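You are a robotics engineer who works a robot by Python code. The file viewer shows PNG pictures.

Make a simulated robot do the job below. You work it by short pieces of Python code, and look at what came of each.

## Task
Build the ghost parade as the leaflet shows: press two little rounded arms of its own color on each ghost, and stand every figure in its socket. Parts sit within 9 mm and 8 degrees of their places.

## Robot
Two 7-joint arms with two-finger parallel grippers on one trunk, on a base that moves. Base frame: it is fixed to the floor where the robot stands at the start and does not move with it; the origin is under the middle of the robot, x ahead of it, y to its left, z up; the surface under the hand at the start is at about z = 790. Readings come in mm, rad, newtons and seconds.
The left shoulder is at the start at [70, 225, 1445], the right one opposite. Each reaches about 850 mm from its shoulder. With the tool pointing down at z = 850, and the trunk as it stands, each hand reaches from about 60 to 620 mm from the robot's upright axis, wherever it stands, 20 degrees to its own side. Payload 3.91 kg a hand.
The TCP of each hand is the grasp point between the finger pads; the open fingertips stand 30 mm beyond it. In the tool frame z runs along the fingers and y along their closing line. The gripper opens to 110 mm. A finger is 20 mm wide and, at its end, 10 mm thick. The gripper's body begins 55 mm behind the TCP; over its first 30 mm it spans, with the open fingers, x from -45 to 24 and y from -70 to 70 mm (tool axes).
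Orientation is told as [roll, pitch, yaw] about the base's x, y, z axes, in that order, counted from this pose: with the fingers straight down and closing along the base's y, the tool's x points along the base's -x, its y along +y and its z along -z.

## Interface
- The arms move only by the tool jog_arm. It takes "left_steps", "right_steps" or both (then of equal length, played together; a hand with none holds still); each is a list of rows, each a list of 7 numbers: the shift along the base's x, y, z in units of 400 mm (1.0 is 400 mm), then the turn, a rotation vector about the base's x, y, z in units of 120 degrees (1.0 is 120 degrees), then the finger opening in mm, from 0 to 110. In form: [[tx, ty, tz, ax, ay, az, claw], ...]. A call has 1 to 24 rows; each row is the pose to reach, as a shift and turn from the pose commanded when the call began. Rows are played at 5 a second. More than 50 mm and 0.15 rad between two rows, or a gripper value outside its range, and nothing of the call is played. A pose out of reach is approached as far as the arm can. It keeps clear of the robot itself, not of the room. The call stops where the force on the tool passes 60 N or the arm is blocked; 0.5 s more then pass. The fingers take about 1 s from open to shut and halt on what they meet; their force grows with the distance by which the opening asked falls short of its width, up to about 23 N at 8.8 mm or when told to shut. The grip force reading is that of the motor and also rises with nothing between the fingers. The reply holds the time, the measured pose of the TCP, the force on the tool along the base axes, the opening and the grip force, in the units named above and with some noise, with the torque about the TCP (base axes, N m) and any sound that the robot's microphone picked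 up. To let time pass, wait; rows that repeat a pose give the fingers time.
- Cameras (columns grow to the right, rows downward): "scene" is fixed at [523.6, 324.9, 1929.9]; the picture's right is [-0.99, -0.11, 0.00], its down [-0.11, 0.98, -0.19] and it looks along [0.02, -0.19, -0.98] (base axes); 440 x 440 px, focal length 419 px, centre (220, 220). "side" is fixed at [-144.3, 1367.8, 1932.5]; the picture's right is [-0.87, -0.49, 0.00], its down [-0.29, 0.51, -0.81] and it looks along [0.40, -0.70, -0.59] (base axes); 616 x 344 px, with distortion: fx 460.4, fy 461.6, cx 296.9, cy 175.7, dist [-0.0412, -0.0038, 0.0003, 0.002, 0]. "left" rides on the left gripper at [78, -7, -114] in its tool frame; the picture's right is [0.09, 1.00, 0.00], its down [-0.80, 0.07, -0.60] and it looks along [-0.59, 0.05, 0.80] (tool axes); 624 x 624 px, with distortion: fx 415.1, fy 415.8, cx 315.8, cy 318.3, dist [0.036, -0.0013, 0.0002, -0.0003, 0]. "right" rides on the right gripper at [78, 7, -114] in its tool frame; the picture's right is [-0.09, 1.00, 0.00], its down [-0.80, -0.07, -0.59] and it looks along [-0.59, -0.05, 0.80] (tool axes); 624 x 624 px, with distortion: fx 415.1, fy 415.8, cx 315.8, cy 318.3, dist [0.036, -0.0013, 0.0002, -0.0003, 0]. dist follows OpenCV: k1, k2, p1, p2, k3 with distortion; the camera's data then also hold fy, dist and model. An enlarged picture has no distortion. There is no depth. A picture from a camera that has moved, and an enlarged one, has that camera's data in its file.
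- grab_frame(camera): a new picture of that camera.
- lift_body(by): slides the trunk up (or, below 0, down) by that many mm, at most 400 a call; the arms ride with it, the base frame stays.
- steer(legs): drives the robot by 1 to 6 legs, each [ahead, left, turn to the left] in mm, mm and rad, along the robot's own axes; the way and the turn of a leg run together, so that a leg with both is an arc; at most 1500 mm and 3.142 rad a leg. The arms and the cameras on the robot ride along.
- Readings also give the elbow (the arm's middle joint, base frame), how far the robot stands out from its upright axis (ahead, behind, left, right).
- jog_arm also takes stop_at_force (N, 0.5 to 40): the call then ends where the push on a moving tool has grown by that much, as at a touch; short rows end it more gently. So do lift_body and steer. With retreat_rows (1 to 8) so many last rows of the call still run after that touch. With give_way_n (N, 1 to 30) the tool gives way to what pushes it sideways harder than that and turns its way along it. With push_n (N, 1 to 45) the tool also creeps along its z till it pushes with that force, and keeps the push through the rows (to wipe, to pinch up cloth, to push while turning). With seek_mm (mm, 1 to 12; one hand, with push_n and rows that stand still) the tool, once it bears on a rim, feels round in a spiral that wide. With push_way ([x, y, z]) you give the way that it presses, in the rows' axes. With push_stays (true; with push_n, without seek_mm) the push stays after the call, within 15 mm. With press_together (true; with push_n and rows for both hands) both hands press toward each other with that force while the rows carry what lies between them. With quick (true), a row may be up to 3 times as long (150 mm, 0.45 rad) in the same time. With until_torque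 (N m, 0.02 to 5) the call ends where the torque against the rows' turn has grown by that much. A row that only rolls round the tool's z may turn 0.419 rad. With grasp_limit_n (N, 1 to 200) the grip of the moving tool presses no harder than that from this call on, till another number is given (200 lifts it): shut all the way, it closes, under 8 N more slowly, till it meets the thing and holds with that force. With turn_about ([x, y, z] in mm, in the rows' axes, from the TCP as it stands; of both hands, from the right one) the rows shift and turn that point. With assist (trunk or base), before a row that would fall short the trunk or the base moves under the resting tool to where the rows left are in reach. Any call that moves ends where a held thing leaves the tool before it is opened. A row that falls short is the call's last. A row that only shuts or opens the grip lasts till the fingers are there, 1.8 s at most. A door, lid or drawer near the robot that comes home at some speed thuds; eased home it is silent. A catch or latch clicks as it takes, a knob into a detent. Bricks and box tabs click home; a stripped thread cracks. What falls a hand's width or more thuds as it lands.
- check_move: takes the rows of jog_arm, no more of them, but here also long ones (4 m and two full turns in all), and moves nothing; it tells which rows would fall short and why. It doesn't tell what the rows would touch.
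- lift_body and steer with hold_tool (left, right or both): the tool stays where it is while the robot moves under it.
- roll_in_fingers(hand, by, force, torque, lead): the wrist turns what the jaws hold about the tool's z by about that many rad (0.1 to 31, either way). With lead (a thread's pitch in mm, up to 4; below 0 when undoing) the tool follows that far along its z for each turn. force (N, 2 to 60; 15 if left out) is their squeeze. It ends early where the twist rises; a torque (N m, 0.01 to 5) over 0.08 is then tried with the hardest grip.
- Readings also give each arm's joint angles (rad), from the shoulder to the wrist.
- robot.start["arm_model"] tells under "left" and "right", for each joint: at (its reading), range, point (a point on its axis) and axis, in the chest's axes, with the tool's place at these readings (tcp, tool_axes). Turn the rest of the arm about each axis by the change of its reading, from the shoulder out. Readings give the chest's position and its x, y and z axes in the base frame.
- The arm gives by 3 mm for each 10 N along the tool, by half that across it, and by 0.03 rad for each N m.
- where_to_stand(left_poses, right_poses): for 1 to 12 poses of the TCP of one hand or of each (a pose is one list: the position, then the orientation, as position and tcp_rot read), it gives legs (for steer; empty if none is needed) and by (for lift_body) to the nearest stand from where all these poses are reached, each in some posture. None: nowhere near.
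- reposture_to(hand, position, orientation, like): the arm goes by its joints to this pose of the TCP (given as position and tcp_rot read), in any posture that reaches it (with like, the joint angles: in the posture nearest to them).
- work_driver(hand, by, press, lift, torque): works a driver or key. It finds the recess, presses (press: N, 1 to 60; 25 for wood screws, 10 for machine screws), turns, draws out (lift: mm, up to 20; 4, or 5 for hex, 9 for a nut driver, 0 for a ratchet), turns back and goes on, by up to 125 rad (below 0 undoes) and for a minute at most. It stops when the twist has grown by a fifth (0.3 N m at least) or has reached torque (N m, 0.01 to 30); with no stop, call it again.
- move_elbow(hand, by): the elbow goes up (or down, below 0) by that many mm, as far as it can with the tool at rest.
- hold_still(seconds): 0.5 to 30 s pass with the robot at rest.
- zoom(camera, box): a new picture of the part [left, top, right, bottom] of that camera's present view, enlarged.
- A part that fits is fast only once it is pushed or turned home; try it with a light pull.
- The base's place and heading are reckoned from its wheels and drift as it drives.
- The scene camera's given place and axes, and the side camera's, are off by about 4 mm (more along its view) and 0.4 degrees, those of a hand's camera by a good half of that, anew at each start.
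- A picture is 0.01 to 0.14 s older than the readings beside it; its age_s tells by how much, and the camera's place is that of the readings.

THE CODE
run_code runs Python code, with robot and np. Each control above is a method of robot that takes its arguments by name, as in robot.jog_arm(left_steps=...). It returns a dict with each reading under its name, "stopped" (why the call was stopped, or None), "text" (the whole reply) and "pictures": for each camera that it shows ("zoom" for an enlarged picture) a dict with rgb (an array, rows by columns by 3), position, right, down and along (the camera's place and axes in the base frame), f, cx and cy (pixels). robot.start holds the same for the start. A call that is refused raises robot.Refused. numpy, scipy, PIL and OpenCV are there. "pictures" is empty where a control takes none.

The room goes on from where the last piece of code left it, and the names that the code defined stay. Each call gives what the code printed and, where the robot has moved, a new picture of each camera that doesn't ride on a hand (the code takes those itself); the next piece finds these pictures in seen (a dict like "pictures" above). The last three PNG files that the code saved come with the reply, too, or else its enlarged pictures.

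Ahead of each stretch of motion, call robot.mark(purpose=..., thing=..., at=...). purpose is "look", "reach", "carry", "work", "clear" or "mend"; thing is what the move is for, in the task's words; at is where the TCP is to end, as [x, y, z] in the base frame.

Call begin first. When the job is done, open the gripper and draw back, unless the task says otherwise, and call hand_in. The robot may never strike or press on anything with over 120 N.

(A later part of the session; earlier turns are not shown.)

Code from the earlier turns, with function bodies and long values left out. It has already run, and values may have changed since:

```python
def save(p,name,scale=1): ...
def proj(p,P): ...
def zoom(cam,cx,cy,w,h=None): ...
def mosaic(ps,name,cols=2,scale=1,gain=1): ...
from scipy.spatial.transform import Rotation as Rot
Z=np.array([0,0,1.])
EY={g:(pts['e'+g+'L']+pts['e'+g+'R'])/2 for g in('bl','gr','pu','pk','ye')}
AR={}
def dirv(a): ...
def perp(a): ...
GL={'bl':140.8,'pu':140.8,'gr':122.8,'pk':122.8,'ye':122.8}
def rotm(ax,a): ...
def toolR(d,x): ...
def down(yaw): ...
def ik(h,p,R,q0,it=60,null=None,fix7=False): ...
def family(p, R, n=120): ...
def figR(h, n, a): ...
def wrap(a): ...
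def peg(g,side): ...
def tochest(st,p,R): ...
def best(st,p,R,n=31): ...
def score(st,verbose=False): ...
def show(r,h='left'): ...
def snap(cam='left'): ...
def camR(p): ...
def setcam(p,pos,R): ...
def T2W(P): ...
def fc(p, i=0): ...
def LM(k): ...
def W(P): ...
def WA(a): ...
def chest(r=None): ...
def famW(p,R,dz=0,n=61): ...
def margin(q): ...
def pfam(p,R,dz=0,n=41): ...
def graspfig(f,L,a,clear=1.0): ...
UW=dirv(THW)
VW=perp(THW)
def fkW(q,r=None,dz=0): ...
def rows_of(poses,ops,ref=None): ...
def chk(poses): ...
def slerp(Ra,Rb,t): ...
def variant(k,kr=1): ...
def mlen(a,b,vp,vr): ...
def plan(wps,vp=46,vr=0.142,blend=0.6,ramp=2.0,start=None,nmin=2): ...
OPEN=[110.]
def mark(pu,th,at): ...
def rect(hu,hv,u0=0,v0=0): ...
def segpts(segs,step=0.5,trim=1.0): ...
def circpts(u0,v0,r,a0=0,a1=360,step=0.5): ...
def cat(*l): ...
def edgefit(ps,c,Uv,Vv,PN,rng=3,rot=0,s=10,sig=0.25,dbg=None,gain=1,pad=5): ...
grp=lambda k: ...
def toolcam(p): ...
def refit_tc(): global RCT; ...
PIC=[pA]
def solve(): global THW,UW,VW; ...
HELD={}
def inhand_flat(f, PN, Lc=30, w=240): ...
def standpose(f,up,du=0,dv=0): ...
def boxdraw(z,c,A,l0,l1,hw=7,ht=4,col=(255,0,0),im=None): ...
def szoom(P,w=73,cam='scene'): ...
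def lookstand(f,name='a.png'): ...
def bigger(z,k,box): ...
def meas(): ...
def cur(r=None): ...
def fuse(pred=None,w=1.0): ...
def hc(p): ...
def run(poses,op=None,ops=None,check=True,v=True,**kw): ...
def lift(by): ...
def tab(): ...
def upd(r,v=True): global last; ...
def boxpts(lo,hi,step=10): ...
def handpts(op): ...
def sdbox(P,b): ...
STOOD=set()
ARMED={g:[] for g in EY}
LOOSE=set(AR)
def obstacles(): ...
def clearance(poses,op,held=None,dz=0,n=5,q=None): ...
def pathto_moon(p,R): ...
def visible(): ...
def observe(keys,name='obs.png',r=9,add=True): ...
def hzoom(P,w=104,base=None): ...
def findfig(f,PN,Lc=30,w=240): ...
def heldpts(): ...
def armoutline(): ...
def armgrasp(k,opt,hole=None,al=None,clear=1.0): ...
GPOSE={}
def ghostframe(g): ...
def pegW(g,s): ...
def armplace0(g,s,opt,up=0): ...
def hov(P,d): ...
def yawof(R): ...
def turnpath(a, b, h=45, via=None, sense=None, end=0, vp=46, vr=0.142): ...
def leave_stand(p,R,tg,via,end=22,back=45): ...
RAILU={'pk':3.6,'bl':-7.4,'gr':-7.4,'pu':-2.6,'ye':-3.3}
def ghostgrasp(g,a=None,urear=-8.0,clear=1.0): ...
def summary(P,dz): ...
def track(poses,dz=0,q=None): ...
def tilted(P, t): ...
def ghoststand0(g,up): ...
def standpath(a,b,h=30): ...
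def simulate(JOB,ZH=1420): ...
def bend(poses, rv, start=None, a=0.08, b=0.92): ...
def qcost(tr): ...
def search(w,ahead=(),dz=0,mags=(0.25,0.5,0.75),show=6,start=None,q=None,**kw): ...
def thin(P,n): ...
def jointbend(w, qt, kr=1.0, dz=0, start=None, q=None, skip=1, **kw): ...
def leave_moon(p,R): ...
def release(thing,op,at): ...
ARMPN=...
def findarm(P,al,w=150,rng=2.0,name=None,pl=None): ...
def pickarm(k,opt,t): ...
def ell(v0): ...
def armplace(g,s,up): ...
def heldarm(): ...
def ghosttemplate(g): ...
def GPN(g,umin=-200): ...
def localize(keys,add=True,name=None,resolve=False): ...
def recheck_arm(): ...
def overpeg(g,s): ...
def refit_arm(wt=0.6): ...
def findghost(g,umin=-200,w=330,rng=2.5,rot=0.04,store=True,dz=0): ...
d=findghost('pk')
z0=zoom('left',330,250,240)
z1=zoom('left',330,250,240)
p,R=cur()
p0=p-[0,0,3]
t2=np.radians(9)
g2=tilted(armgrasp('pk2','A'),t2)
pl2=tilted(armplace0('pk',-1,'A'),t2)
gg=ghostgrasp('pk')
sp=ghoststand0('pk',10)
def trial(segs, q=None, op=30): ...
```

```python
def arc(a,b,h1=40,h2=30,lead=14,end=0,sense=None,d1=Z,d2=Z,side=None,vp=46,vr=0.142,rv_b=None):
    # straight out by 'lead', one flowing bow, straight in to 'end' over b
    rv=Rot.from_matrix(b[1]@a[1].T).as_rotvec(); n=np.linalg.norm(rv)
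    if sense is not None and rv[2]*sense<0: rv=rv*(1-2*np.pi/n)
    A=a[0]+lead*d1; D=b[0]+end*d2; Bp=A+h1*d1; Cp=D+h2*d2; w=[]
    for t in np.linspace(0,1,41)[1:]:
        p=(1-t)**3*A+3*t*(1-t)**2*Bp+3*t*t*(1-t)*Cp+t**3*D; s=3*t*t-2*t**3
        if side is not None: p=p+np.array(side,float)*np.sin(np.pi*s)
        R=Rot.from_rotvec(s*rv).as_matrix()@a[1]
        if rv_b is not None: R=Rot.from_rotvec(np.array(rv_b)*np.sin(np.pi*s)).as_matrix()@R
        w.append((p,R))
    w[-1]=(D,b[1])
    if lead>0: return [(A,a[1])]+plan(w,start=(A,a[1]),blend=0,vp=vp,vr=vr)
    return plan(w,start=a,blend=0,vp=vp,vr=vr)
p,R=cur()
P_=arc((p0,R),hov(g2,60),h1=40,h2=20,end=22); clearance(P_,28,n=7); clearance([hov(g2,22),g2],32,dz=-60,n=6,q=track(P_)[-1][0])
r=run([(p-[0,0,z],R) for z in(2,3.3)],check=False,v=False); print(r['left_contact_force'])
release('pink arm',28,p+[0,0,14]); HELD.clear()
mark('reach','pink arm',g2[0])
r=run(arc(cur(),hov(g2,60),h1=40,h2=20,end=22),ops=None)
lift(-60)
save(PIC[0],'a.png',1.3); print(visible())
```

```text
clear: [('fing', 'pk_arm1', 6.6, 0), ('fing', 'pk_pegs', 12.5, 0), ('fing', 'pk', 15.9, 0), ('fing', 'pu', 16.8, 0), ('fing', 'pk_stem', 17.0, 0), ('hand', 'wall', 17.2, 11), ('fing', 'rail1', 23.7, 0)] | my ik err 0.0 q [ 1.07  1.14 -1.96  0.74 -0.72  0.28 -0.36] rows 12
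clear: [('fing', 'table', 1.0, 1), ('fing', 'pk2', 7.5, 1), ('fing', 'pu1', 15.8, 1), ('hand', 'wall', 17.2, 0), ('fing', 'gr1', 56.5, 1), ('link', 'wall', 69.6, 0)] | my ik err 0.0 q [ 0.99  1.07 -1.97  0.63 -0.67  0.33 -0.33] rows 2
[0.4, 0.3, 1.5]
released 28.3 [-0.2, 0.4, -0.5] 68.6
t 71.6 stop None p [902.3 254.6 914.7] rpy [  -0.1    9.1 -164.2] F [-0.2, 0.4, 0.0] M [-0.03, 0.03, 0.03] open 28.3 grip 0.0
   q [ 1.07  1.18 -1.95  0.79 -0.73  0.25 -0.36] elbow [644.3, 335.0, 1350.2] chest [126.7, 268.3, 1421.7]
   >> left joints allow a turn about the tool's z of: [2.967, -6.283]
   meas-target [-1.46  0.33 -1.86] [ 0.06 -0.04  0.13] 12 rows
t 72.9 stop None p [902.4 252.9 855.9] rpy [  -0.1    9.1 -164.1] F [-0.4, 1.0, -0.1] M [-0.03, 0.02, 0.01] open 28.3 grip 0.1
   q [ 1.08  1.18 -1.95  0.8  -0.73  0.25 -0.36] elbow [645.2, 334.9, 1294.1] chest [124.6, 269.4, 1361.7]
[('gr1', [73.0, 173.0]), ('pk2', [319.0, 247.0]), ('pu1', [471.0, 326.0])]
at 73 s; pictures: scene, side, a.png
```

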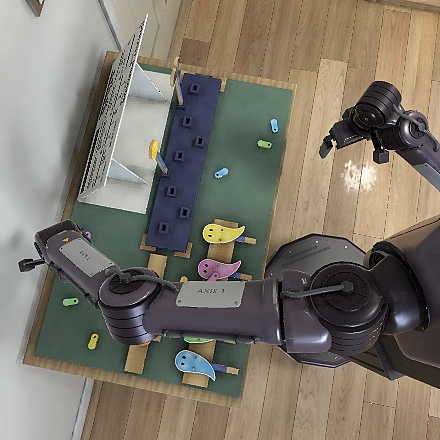

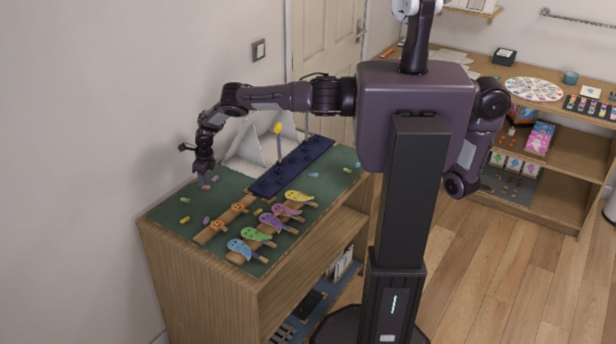

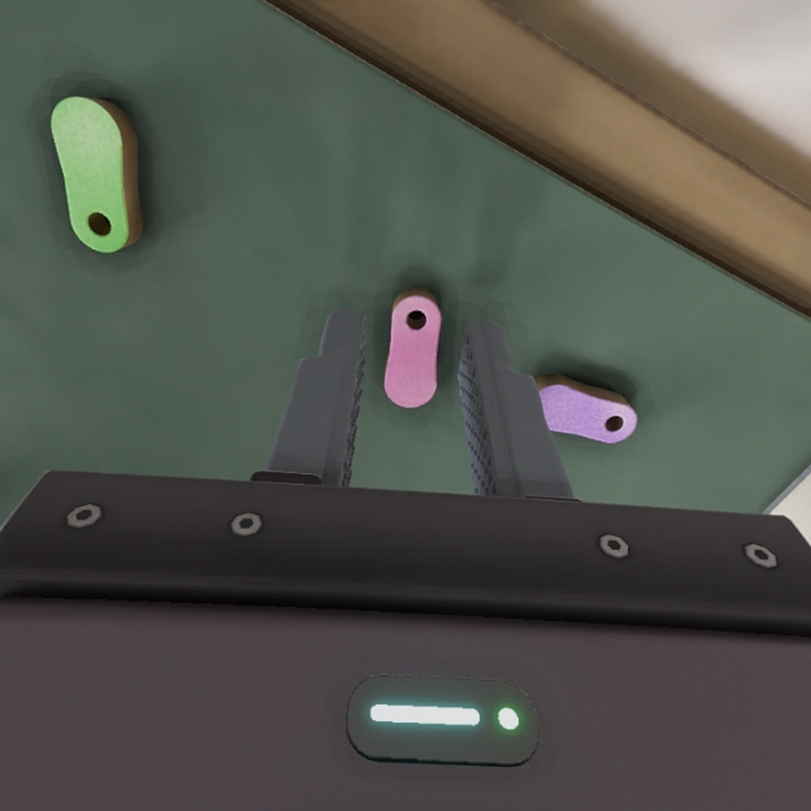

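```python
def pickarm(k,opt,t,others=()):
    Q,al,d,_=findarm(LM(k),WA(AR[k][1])); G_=tilted(armgrasp(k,opt,Q,al),t); print('from',cur()[0]-G_[0])
    P_=plan([G_],vp=11,ramp=1.5); r=run(P_+[G_,G_],ops=[OPEN[0]]*(len(P_)+1)+[0])
    if others: localize(list(others),add=False)
    Q2,al2,d2,zr=findarm(Q,al); pt,Rt=cur(); h=dirv(al2)
    HELD.clear(); HELD.update(f=k,e=Rt.T@(Q2-pt),A=Rt.T@np.c_[h,np.cross(Z,h),Z],ref=zr,t=t,opt=opt); LOOSE.discard(k)
    print('hole top in tool',HELD['e'],'dir',HELD['A'][:,0]); mosaic([d,d2],'b.png')
    assert 14.5<r['left_opening']<17.5
localize(['gr1','pk2','pu1'],resolve=True)
pickarm('pk2','A',t2,['gr1','pu1'])
tgt=armplace('pk',-1,0); p,R=cur()
P_=arc((p+[0,0,60],R),tgt,h1=10,h2=35,lead=0,end=14); clearance(P_,16,heldarm(),dz=60); chk([hov(x,-60) for x in P_+[tgt]])
```

```text
gr1 off [ 0.63 -1.11  0.  ] area 32.5
pk2 off [ 0.51 -0.61  0.  ] area 32.8
pu1 off [ 0.33 -0.26  0.  ] area 33.2
rms 0.36 mount [-1.29 -1.98 -1.77] [-0.19  0.09  0.09] +- [0.27 0.37 0.4 ] T [ -4.52 -13.12] -1.073 z [811.74 821.75 821.78 839.33] +- 0.44
view noise 0.35 0.071 last [-0.15  0.35  0.21]
localize [-0.08  0.33  0.58] [ 0.02 -0.    0.04] rms 0.2
arm off [ 0.02 -0.04] turn 0.07 score 0.538
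from [-1.04  0.53 21.98]
t 74.9 stop None p [904.5 251.8 833.9] rpy [  -0.1    9.1 -164.1] F [-0.2, -1.2, 1.0] M [-0.01, -0.01, -0.01] open 15.4 grip 23.0
   q [ 1.    1.09 -1.95  0.67 -0.68  0.31 -0.34] elbow [642.1, 316.1, 1271.2] chest [125.1, 267.9, 1362.1]
   >> left joints allow a turn about the tool's z of: [2.967, -6.283]
   meas-target [ 0.56 -1.5  -0.49] [0.02 0.01 0.12] 6 rows
gr1 off [-0.87  1.32  0.  ] area 33.9
pu1 off [-1.12  0.1   0.  ] area 33.8
localize [ 0.6  -0.8  -0.96] [ 0.01 -0.    0.05] rms 0.24
arm off [ 0.25 -1.31] turn 0.05 score 0.41
hole top in tool [ 2.81 -0.22 21.74] dir [-0.99 -0.   -0.16]
clear: [('held', 'pk_pegs', 6.1, 13), ('held', 'pk_arm1', 6.9, 13), ('fing', 'pk_pegs', 8.2, 13), ('fing', 'pk_arm1', 8.8, 13), ('fing', 'pk', 14.0, 13)] | my ik err 0.0 q [ 0.76  1.23 -1.73  1.79 -0.84 -0.37  1.85] rows 14
every row is in reach
at 75 s; pictures: scene, side, b.png
```

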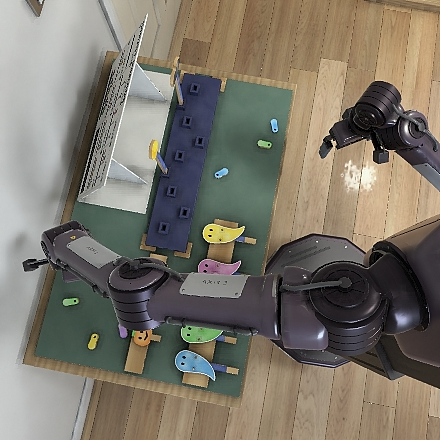

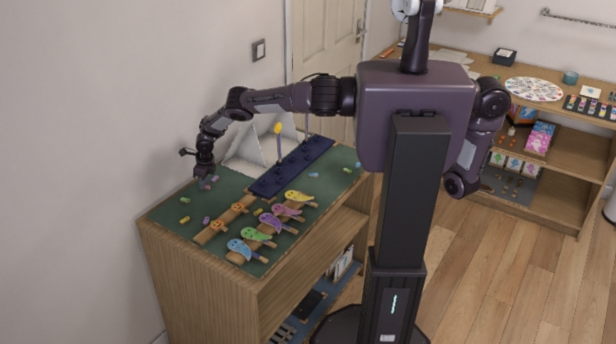

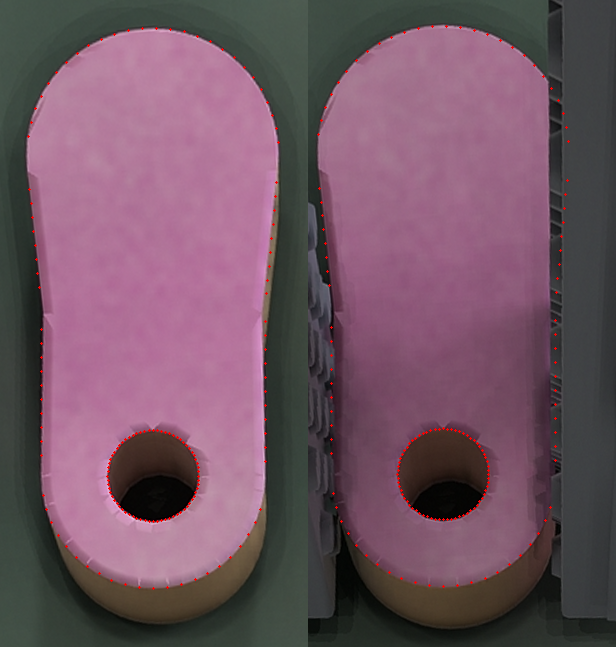

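```python
mark('carry','pink arm',tgt[0])
lift(60)
r=run(arc(cur(),tgt,h1=10,h2=35,lead=0,end=12))
save(PIC[0],'a.png',1.3); print(visible())
```

```text
t 76.2 stop None p [904.1 253.5 893.2] rpy [  -0.1    9.1 -164.1] F [-0.5, -0.2, -0.5] M [-0.01, -0.02, -0.01] open 15.4 grip 23.4
   q [ 1.01  1.09 -1.97  0.68 -0.67  0.31 -0.33] elbow [640.4, 315.4, 1331.5] chest [125.5, 268.2, 1420.9]
t 79.5 stop None p [541.8 221.4 865.6] rpy [ -0.1   9.2 -72.2] F [0.6, 0.6, 0.0] M [0.01, 0.02, 0.02] open 15.4 grip 23.2
   q [ 0.74  1.24 -1.72  1.79 -0.83 -0.38  1.85] elbow [635.1, 365.2, 1333.8] chest [124.3, 269.9, 1423.0]
   >> left joints allow a turn about the tool's z of: [5.061, -1.222]
   meas-target [-0.87  1.18  0.17] [ 0.08  0.09 -0.28] 14 rows
[('ye2', [583.0, 183.0]), ('epuL', [524.0, 83.0]), ('epuR', [494.0, 127.0]), ('epkL', [402.0, 239.0]), ('epkR', [382.0, 271.0])]
at 80 s; pictures: scene, side, a.png
```

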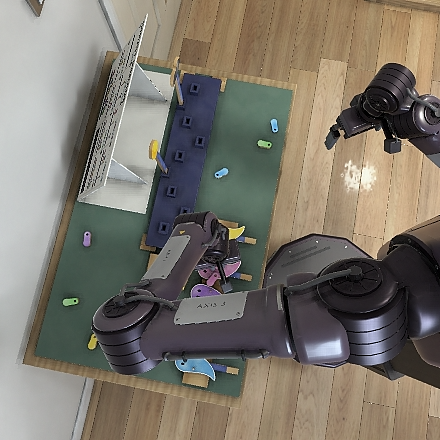

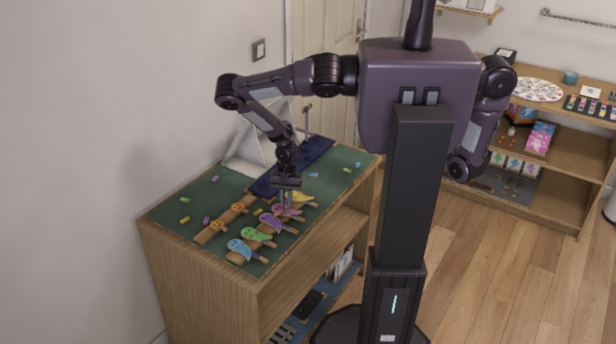

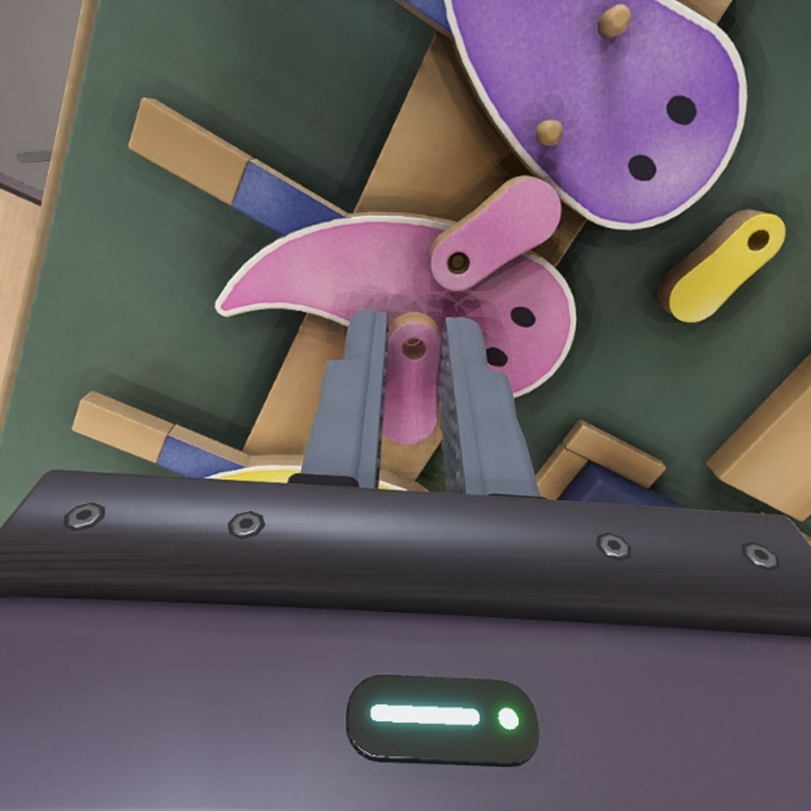

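```python
localize(['ye2','epuL','epuR'],add=True)
d=findghost('pk'); zr=refit_arm(); overpeg('pk',-1); save({'rgb':d},'b.png')
def pressarm(g,s,thing):
    o=overpeg(g,s); mark('work',thing,armplace(g,s,0)[0])
    zs=[z for z in(12,10.3,9,7.5,6,4,2,0,-1.5,-3,-4.5,-6) if z<o[2]-1]
    r=run([armplace(g,s,z) for z in zs],stop_at_force=7); overpeg(g,s)
    return 'snap' in r['text']
ok=pressarm('pk',-1,'pink arm'); print('snap',ok)
save(hzoom(pegW('pk',-1)[0],260),'a.png',1.3)
```

```text
ye2 off [ 0.51 -0.55  0.  ] area 32.7
epuL off [ 0.46 -0.46  0.  ] area 43.7
epuR off [ 0.45 -0.5   0.  ] area 42.6
localize [-0.33  0.5  -0.22] [0.   0.01 0.02] rms 0.12
ghost pk off [-0.54 -0.31] turn 0.12 score 0.326
in hand: depth 0.45 shift [-0.06 -0.02 -0.03] score 0.281 e [ 3.01 -0.25 21.5 ]
hole bottom from peg foot [-0.51  1.89 12.18] angle err -0.32 tilt [ 0.07 -0.06]
hole bottom from peg foot [-0.51  1.89 12.18] angle err -0.32 tilt [ 0.07 -0.06]
t 82.0 stop stopped in row 10 (left hand): the force on the tool changed by as much as was asked; the commanded pose now lies on the row's line, as far along as the tool got p [543.  219.5 854.3] rpy [  0.3   9.1 -71.6] F [-0.2, 1.0, -0.2] M [0.04, 0.04, -0.01] open 15.4 grip 22.7
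   q [ 0.73  1.2  -1.72  1.74 -0.81 -0.38  1.84] elbow [634.5, 365.1, 1325.5] chest [124.4, 269.6, 1422.9]
   >> left joints allow a turn about the tool's z of: [5.061, -1.222]
   >> heard: snap
   >> stopped in row 10 (left hand): the force on the tool changed by as much as was asked; the commanded pose now lies on the row's line, as far along as the tool got
   meas-target [ 1.4  -0.66  6.48] [ 0.19 -0.24  0.09] 11 rows
hole bottom from peg foot [ 1.52 -0.57  0.49] angle err 0.09 tilt [-0.24 -0.19]
snap True
at 82 s; pictures: scene, side, b.png, a.png
```

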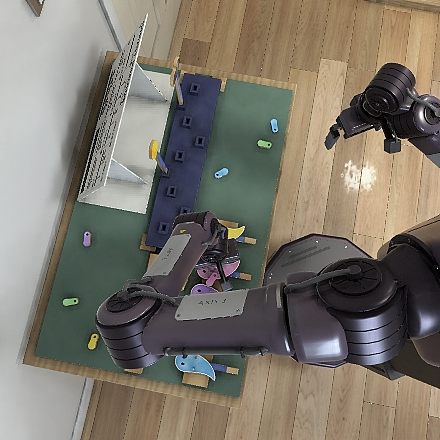

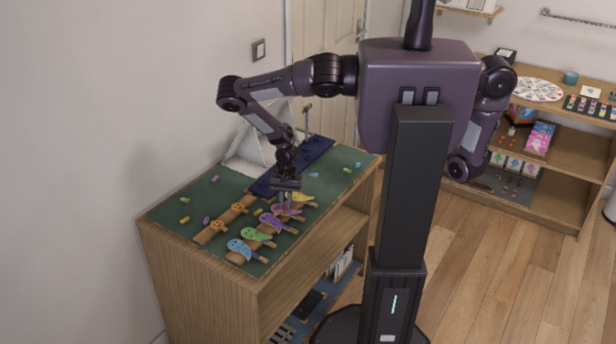

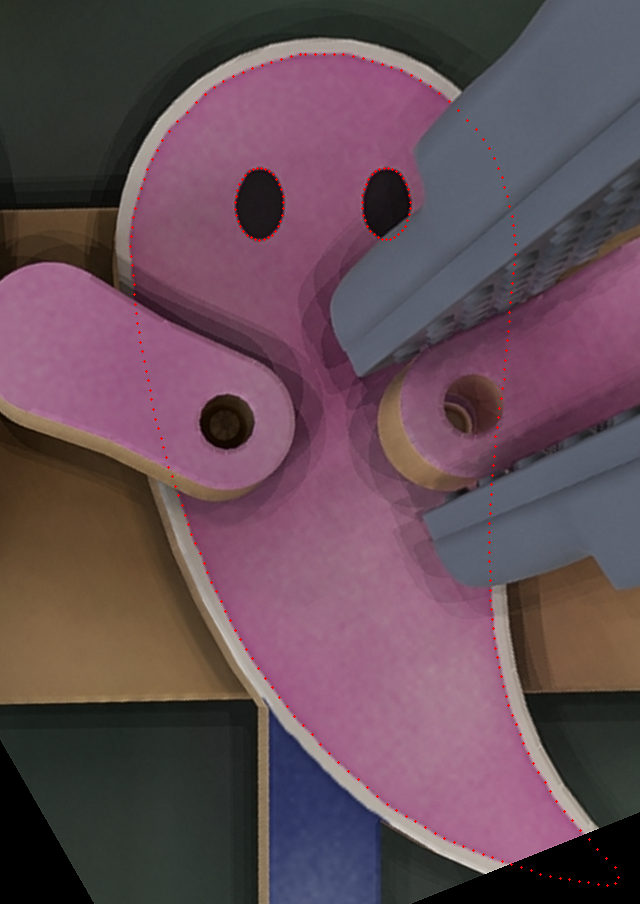

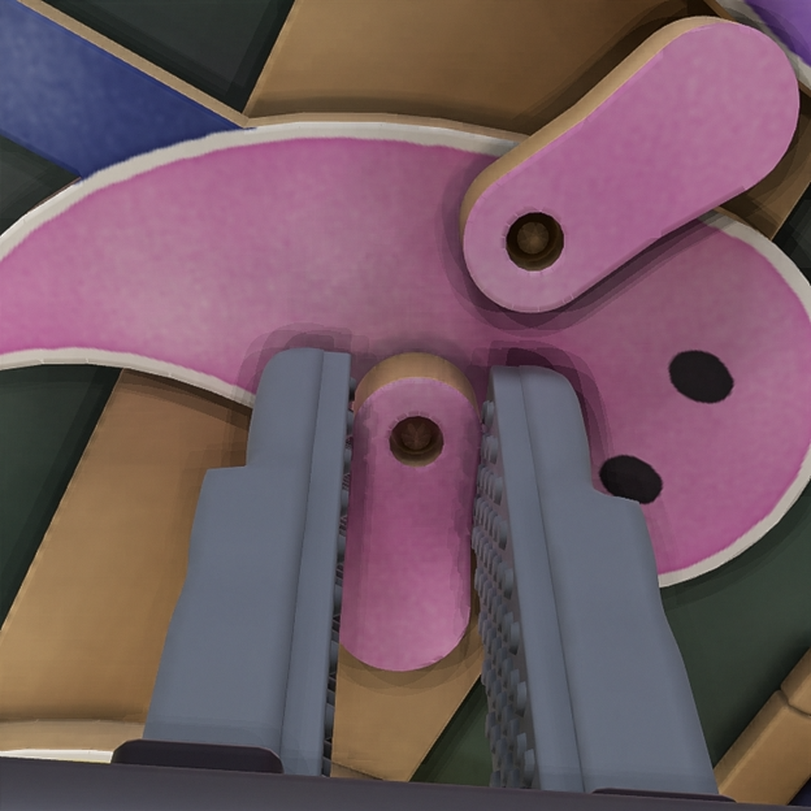

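```python
ARMED['pk'].append(-1); localize(['epuL','epuR'],add=False); findghost('pk')
def obstacles_fix():
    pass
_obs0=obstacles
def obstacles():
    O=_obs0()
    for f in EY:
        if f in STOOD or HELD.get('f')==f: continue
        c,hd=ghostframe(f); h=dirv(hd); A=np.c_[h,np.cross(Z,h),Z]
        O[f]=(c-19*h-4*Z,A,np.array([24,26,4])); O[f+'_top']=(c+10*h-4*Z,A,np.array([11,21,4])); O[f+'_tail']=(c-66*h-4*Z,A,np.array([24,33,4]))
        O[f+'_pegs']=(c-29*h+4*Z,A,np.array([3,16.5,4]))
        for s in ARMED[f]:
            P,al=pegW(f,s); d=dirv(al); O[f+'_arm%d'%s]=(P+9.5*d+5*Z,np.c_[d,np.cross(Z,d),Z],np.array([17.5,8.7,5]))
    return O
gg=ghostgrasp('pk'); p,R=cur()
def toghost(g,end=20):
    gg=ghostgrasp(g); return arc(cur(),gg,h1=16,h2=14,lead=14,end=end,d2=-gg[1][:,2])
P_=toghost('pk'); q=clearance(P_[1:],58); clearance([(gg[0]-t*gg[1][:,2],gg[1]) for t in(15,10,5,0)],58,q=q,n=7)
release('pink arm',26,p+[0,0,14]); HELD.clear()
mark('reach','pink ghost',gg[0]); P_=toghost('pk')
r=run(P_,ops=[26]+[58]*(len(P_)-1))
save(PIC[0],'a.png',1.3); print(visible())
```

```text
epuL off [-0.6 -0.3  0. ] area 43.8
epuR off [-0.6  -0.35  0.  ] area 42.7
localize [0.51 0.29 0.15] [ 0.   -0.   -0.01] rms 0.19
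ghost pk off [2.28 0.09] turn 0.93 score 0.311
clear: [('fing', 'pk_arm-1', 7.4, 10), ('fing', 'pk_arm1', 7.4, 10), ('fing', 'pu', 12.9, 10), ('fing', 'pk', 13.6, 10), ('fing', 'pu_top', 13.6, 10)] | my ik err 0.0 q [ 0.62  1.35 -1.59  1.66 -0.7  -0.06  2.76] rows 11
clear: [('fing', 'pk_arm-1', 1.9, 2), ('fing', 'pk_arm1', 1.9, 3), ('fing', 'rail1', 2.0, 3), ('fing', 'pu', 2.4, 3), ('fing', 'pk', 3.0, 3), ('fing', 'pu_top', 7.4, 3), ('fing', 'pk_top', 8.0, 2)] | my ik err 0.0 q [ 0.56  1.3  -1.56  1.6  -0.67 -0.06  2.74] rows 4
released 25.5 [-0.5, 0.2, 0.3] 83.0
t 85.6 stop None p [583.6 235.  866. ] rpy [-0.1 11.9 -6. ] F [0.1, -0.5, -1.0] M [-0.02, -0.01, -0.03] open 58.6 grip 0.1
   q [ 0.58  1.36 -1.56  1.68 -0.69 -0.07  2.76] elbow [630.9, 402.6, 1353.8] chest [124.4, 270.1, 1423.0]
   >> left joints allow a turn about the tool's z of: [5.76, -0.175]
   meas-target [-0.88  0.4   0.52] [ 0.02 -0.09 -0.1 ] 12 rows
[('ye2', [431.0, 352.0]), ('epuL', [492.0, 264.0]), ('epuR', [455.0, 261.0]), ('epkL', [340.0, 239.0]), ('epkR', [302.0, 236.0]), ('eyeL', [104.0, 238.0]), ('eyeR', [63.0, 234.0])]
at 86 s; pictures: scene, side, a.png
```

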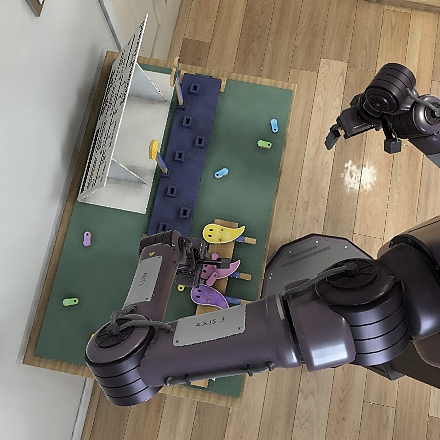

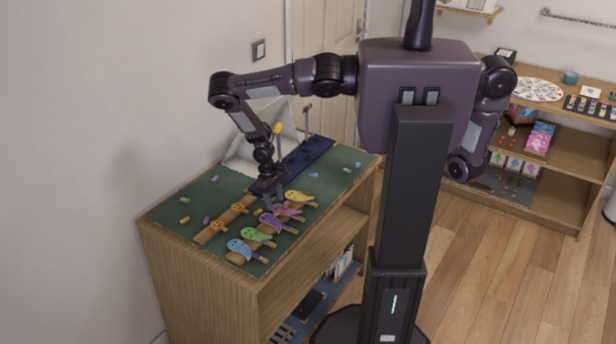

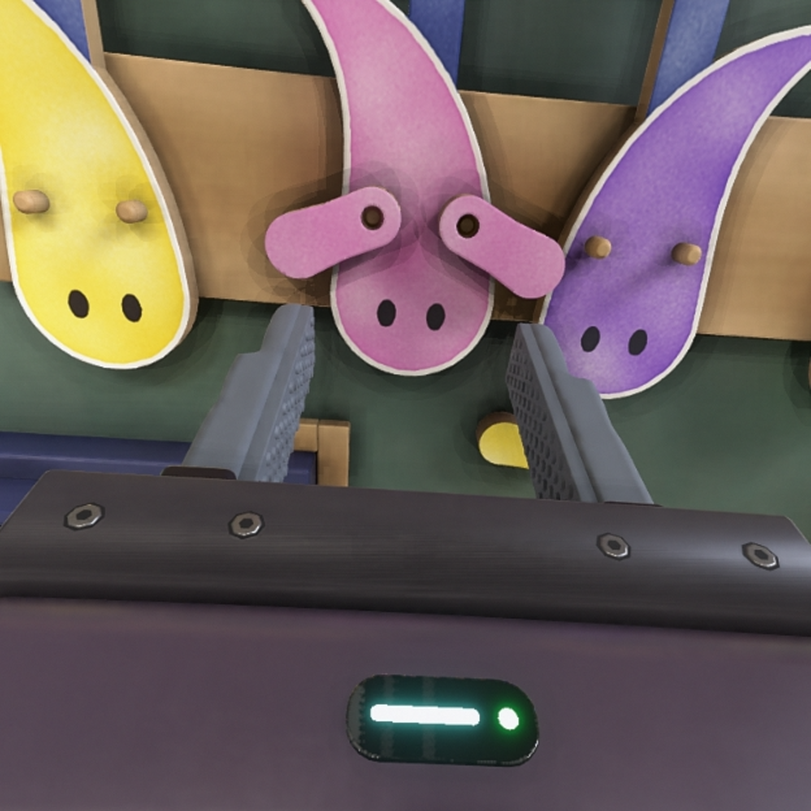

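```python
RAIL0=dict(RAILU)
def gripghost(g,others,opn):
    localize(others,add=True); findghost(g)
    c,hd=ghostframe(g); RAILU[g]=RAIL0[g]-(c-(LM('e'+g+'L')+LM('e'+g+'R'))/2)@UW
    gg=ghostgrasp(g); print('rail edge',round(RAILU[g],1),'from',cur()[0]-gg[0])
    P_=plan([(gg[0]-12*gg[1][:,2],gg[1]),gg],vp=8,ramp=1.5,blend=0.3); clearance(P_,opn,n=6)
    r=run(P_,stop_at_force=6)
    if r['stopped']: print('STOPPED on the way down'); return False
    r=run([cur()],op=0,check=False); return True
def inhand_ghost(g,others):
    localize(others,add=False); d=findghost(g); c,hd=ghostframe(g); h=dirv(hd); pt,Rt=cur()
    HELD.clear(); HELD.update(f=g,e=Rt.T@(c-GL[g]*h-4*Z-pt),A=Rt.T@np.c_[h,np.cross(Z,h),Z],ref=zoom('left',315,165,330),Lc=30)
    print('tab end in tool',HELD['e'],'h',HELD['A'][:,0]); save({'rgb':d},'b.png'); save(PIC[0],'a.png',1.3)
if gripghost('pk',['epuL','epuR','eyeL','eyeR'],58): inhand_ghost('pk',['epuL','eyeL','eyeR'])
```

```text
epuL off [-0.2  -0.45  0.  ] area 43.7
epuR off [-0.18 -0.51  0.  ] area 42.7
eyeL off [-0.18 -1.    0.  ] area 43.4
eyeR off [-0.14 -1.04  0.  ] area 43.4
localize [ 0.32  0.68 -0.53] [ 0.02 -0.01 -0.02] rms 0.13
ghost pk off [-0.6  -0.06] turn 0.11 score 0.339
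rail edge 1.4 from [ 4.53  0.57 19.86]
clear: [('fing', 'rail1', 1.5, 4), ('fing', 'pk_arm1', 1.8, 4), ('fing', 'pk_arm-1', 1.8, 4), ('fing', 'pu', 2.5, 4), ('fing', 'pk', 3.0, 3), ('fing', 'pu_top', 7.5, 4)] | my ik err 0.0 q [ 0.52  1.29 -1.52  1.6  -0.68 -0.07  2.74] rows 5
t 87.0 stop None p [577.3 235.6 844.8] rpy [-0.1 11.9 -6.1] F [-0.1, 0.2, -0.8] M [-0.01, 0.0, 0.03] open 58.6 grip 0.1
   q [ 0.56  1.31 -1.57  1.62 -0.66 -0.08  2.75] elbow [629.1, 397.3, 1338.0] chest [124.4, 269.9, 1423.0]
   >> left joints allow a turn about the tool's z of: [5.934, -0.175]
   meas-target [-1.11  0.43  0.39] [-0.02 -0.09 -0.33] 5 rows
t 88.2 stop None p [577.8 235.5 845. ] rpy [-0.2 11.9 -5.8] F [0.0, -0.1, 3.2] M [0.07, 0.03, 0.02] open 50.4 grip 23.2
   q [ 0.56  1.31 -1.57  1.62 -0.65 -0.07  2.75] elbow [627.3, 396.2, 1337.8] chest [123.9, 270.1, 1423.1]
   >> left joints allow a turn about the tool's z of: [5.934, -0.175]
   meas-target [ 0.09 -0.22  0.16] [-0.19  0.04  0.13] 1 rows
epuL off [-0.37  0.14  0.  ] area 43.7
eyeL off [-0.83  0.31  0.  ] area 42.7
eyeR off [-0.84  0.4   0.  ] area 42.9
localize [ 0.55 -0.17  0.15] [-0.04  0.    0.11] rms 0.34
ghost pk off [ 0.22 -0.33] turn -0.22 score 0.322
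tab end in tool [121.32   0.34  53.35] h [-0.98 -0.   -0.21]
at 88 s; pictures: scene, side, b.png, a.png
```

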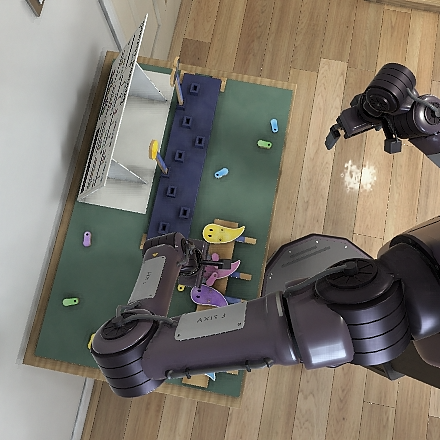

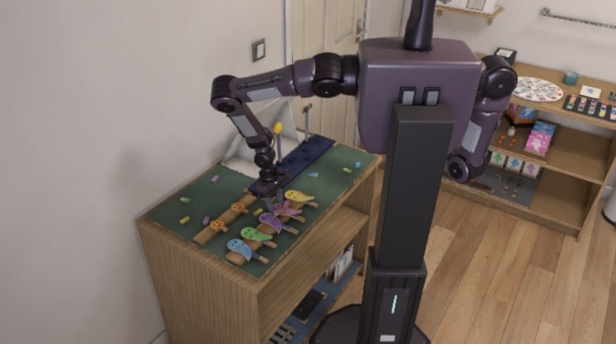

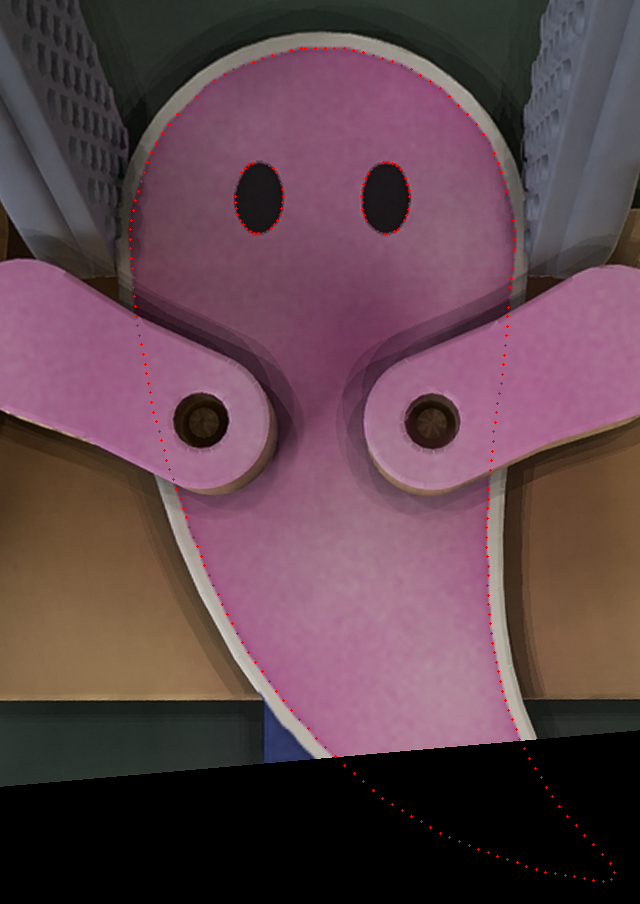

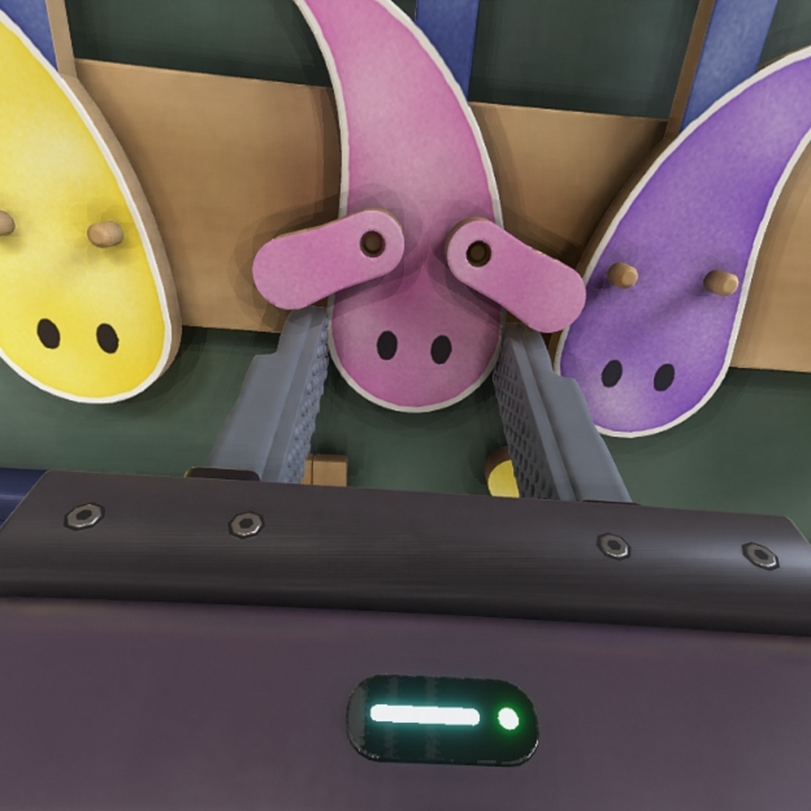

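```python
mark('carry','pink ghost',standpose('pk',-20)[0])
p,R=cur(); r=run([(p+[0,0,z],R) for z in(3,10,18,22)])
def refit_ghost(update=True,name='b.png',pitch=np.arange(-4,4.1,1.0)):
    g=HELD['f']; pt,Rt=cur(); A=Rt@HELD['A']; c=pt+Rt@HELD['e']+GL[g]*A[:,0]+4*A[:,2]; zr=zoom('left',315,165,330); z=hc(zr); piv=c-5*A[:,0]-2*A[:,2]; out=[]
    for t in pitch:
        Rr=rotm(A[:,1],np.radians(t)); B=Rr@A; c2=piv+Rr@(c-piv)
        Q,x,s_=edgefit([z],c2,B[:,0],B[:,1],GPN(g),rng=0.6,rot=0.02,s=8,sig=0.2,pad=0); out.append((s_,t,x,Q,B))
    sc=np.array([o[0] for o in out]); i=int(np.clip(np.argmax(sc),1,len(sc)-2)); k=np.polyfit(pitch[i-1:i+2],sc[i-1:i+2],2); t=-k[1]/2/k[0]
    print('pitch scores',sc.round(3),'best',round(t,2),'shift',out[i][2]*[1,1,57.3])
    a=HELD['ref']['rgb'].astype(float); b=zr['rgb'].astype(float)
    mosaic([a,b,np.stack([a.mean(-1)/a.mean(),b.mean(-1)/b.mean(),b.mean(-1)/b.mean()],-1)*110],name,cols=3,scale=0.9)
    return t
refit_ghost()
```

```text
t 89.5 stop None p [579.2 235.3 866.9] rpy [-0.3 12.  -5.8] F [0.1, 0.7, -0.5] M [-0.02, 0.0, 0.0] open 50.4 grip 22.8
   q [ 0.57  1.37 -1.55  1.7  -0.68 -0.08  2.76] elbow [629.7, 408.1, 1357.3] chest [124.4, 270.1, 1423.0]
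   >> left joints allow a turn about the tool's z of: [5.76, -0.175]
   meas-target [-0.01  0.39 -0.08] [-0.23  0.07 -0.03] 4 rows
pitch scores [0.3  0.31 0.32 0.34 0.35 0.35 0.34 0.33 0.31] best 0.52 shift [ 0.06 -0.01 -0.05]
at 89 s; pictures: scene, side, b.png
```

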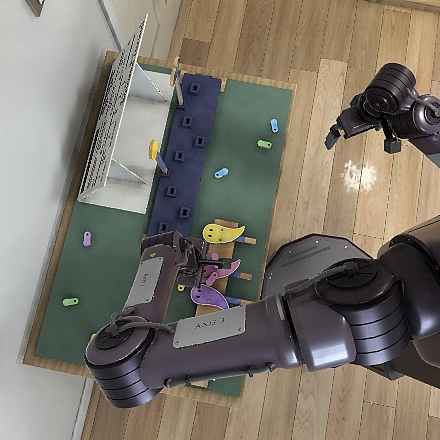

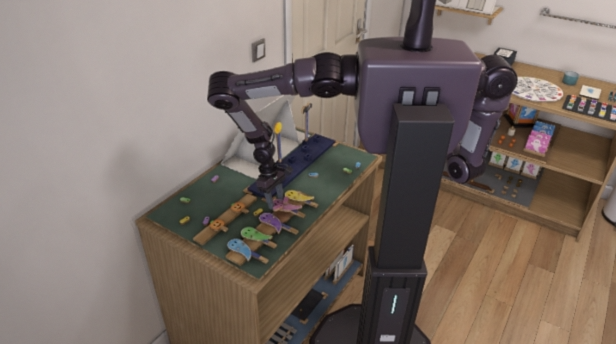

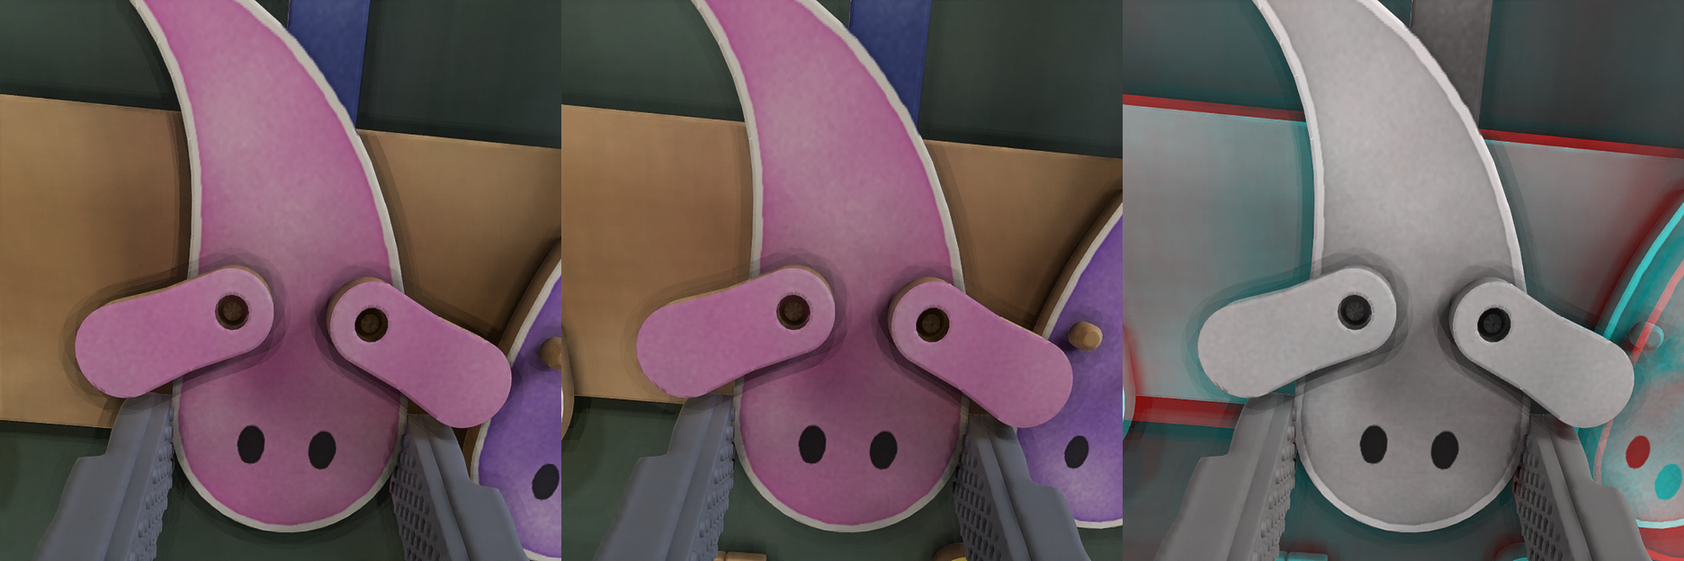

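```python
def carrypath(f,up=9,h1=25,h2=30,lead=0,dz=0,side=None,vr=0.13,**kw):
    # the tab's end runs on one bow while the figure turns upright
    p,R=cur(); ps,Rs=standpose(f,up); e=HELD['e']
    P=arc((p+R@e,R),(ps+Rs@e,Rs),h1=h1,h2=h2,lead=0,side=side,vp=6,vr=0.03,**kw)
    w=([(p+[0,0,3],R)] if lead else [])+[(q-Rq@e+[0,0,lead*(1-t)],Rq) for (q,Rq),t in zip(P,np.linspace(0,1,len(P)))]
    return plan(w,blend=0,vp=38,vr=vr)
P_=carrypath('pk'); clearance(P_,50,heldpts(),n=7); chk(P_+[standpose('pk',-22)])
r=run(P_)
refit_ghost()
def lookstand2(f,name='a.png'):
    pt,Rt=cur(); e=pt+Rt@HELD['e']; A=Rt@HELD['A']; s=LM('s_'+f); As=np.c_[Z,VW,-UW]; tab(); ims=[]
    for cam in('scene','side'):
        z2=szoom(s+10*Z,73 if cam=='scene' else 102,cam); z2['rgb']=np.clip(z2['rgb']*1.5,0,255).astype(np.uint8); u,v=proj(z2,s+10*Z).astype(int)
        z2=bigger(z2,3,[u-104,v-104,u+104,v+104]) if cam=='scene' else bigger(z2,4,[u-78,v-78,u+78,v+78])
        b=boxdraw(z2,e,A,0,29.7); b=boxdraw(z2,s,As,0,0,9.4,6.4,(0,255,0),b); ims.append(boxdraw(z2,s,As,0,0,14.4,11.4,(0,255,0),b))
    mosaic(ims,name)
lookstand2('pk')
```

```text
clear: [('held', 's_pk', 9.0, 14), ('held', 'pu_tail', 20.4, 0), ('held', 'pu_pegs', 22.8, 0), ('fing', 'pu', 23.9, 0), ('held', 'pu', 24.1, 0), ('fing', 'pu_top', 25.3, 0), ('held', 'pu_top', 27.8, 0)] | my ik err 0.0 q [ 1.1   0.93 -2.38  1.77 -0.04 -1.84  2.82] rows 15
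every row is in reach
t 93.1 stop None p [664.6 144.  978. ] rpy [ -0.2 -78.   -5.6] F [-0.2, -0.6, -0.7] M [-0.02, 0.02, 0.04] open 50.4 grip 23.2
   q [ 1.15  0.9  -2.47  1.79  0.09 -1.85  2.74] elbow [637.1, 262.1, 1325.4] chest [124.0, 267.5, 1420.8]
   >> left joints allow a turn about the tool's z of: [2.443, -0.349]
   meas-target [-0.52 -0.56 -0.49] [ 0.2  -0.01 -0.01] 15 rows
pitch scores [0.3  0.31 0.32 0.33 0.34 0.34 0.33 0.31 0.29] best 0.33 shift [-0.11 -0.02 -0.09]
tab (u,v,z) [-0.35 -0.11  8.65] lean [ 0.01 -0.14]
at 93 s; pictures: scene, side, b.png, a.png
```

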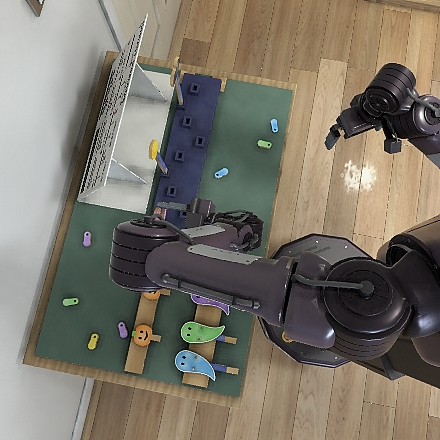

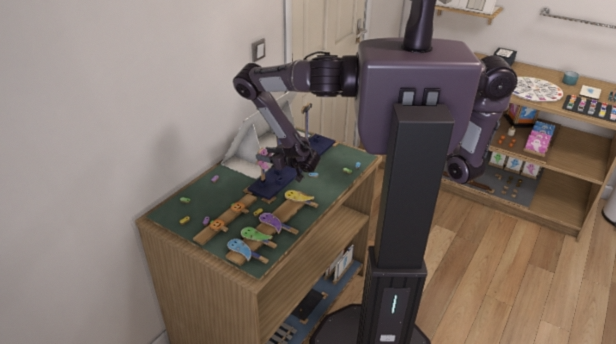

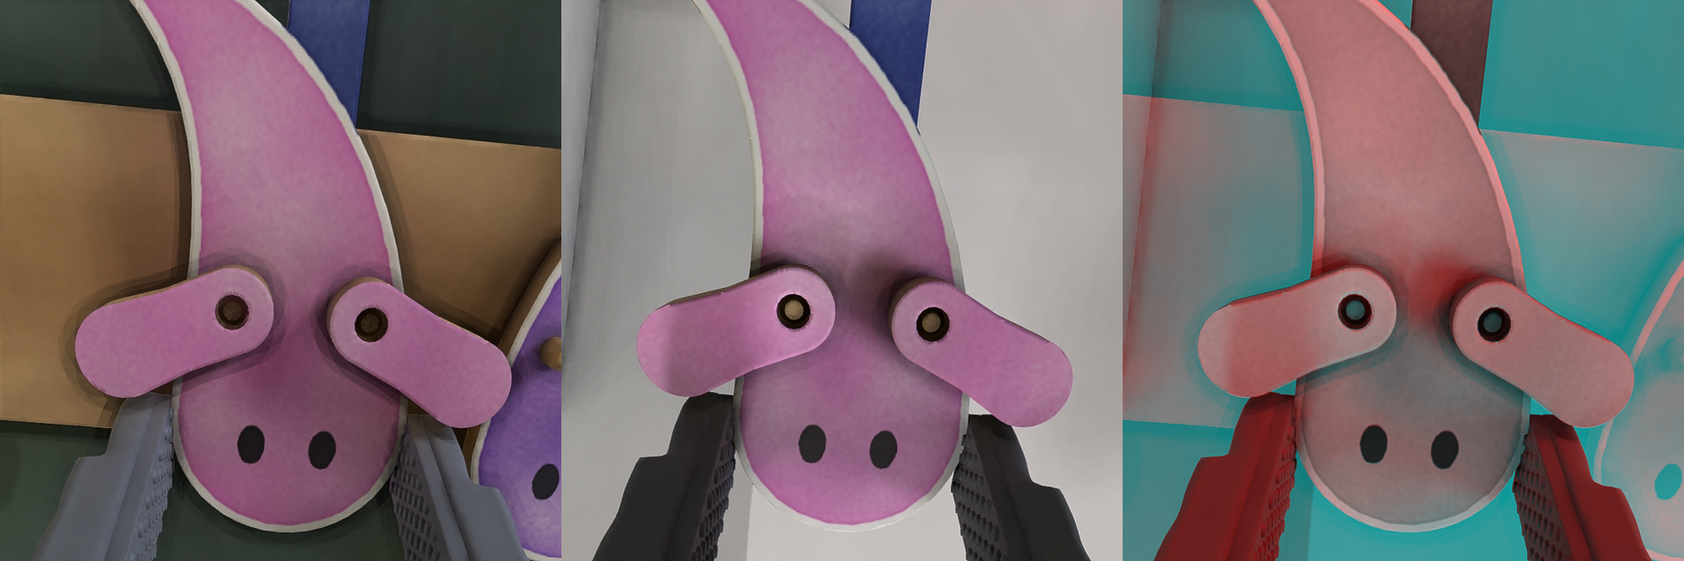

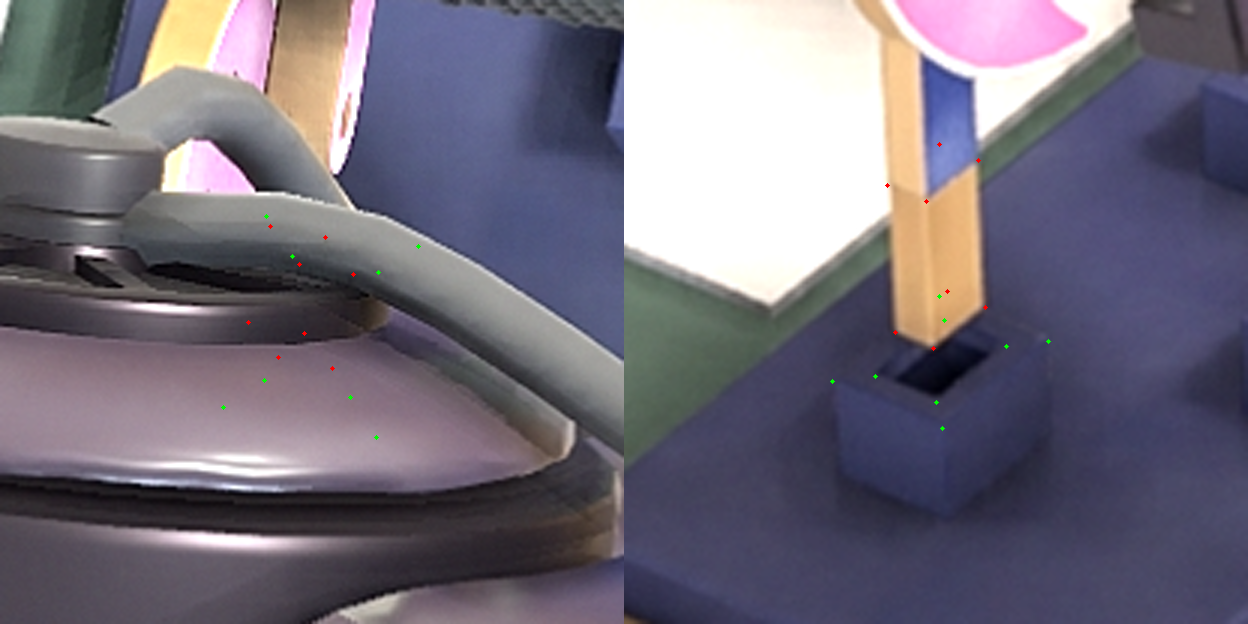

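```python
def insert(f,thing,du=0,dv=0):
    mark('work',thing,standpose(f,-20)[0]); o=tab()
    r=run([standpose(f,z,du,dv) for z in [6,2.5,-1,-4.5,-9,-13.5,-17,-19.5,-21.5,-23.5,-25.5,-27.5] if z<o[2]-1],stop_at_force=6); return tab()
o=insert('pk','pink ghost'); lookstand2('pk')
```

```text
tab (u,v,z) [-0.35 -0.11  8.65] lean [ 0.01 -0.14]
t 95.8 stop stopped in row 11 (left hand): the force on the tool changed by as much as was asked; the commanded pose now lies on the row's line, as far along as the tool got p [665.2 144.1 951. ] rpy [ -1.7 -78.   -4.2] F [0.3, -0.8, 0.8] M [-0.15, -0.07, -0.04] open 50.6 grip 22.9
   q [ 1.06  0.85 -2.44  1.68  0.13 -1.82  2.74] elbow [626.2, 257.9, 1308.0] chest [124.1, 267.0, 1420.7]
   >> left joints allow a turn about the tool's z of: [2.618, -0.349]
   >> stopped in row 11 (left hand): the force on the tool changed by as much as was asked; the commanded pose now lies on the row's line, as far along as the tool got
   meas-target [0.36 0.29 8.71] [-0.08 -0.01 -0.08] 12 rows
tab (u,v,z) [  0.37   0.11 -18.78] lean [-0.02  0.08]
tab (u,v,z) [  0.37   0.11 -18.78] lean [-0.02  0.08]
at 96 s; pictures: scene, side, a.png
```

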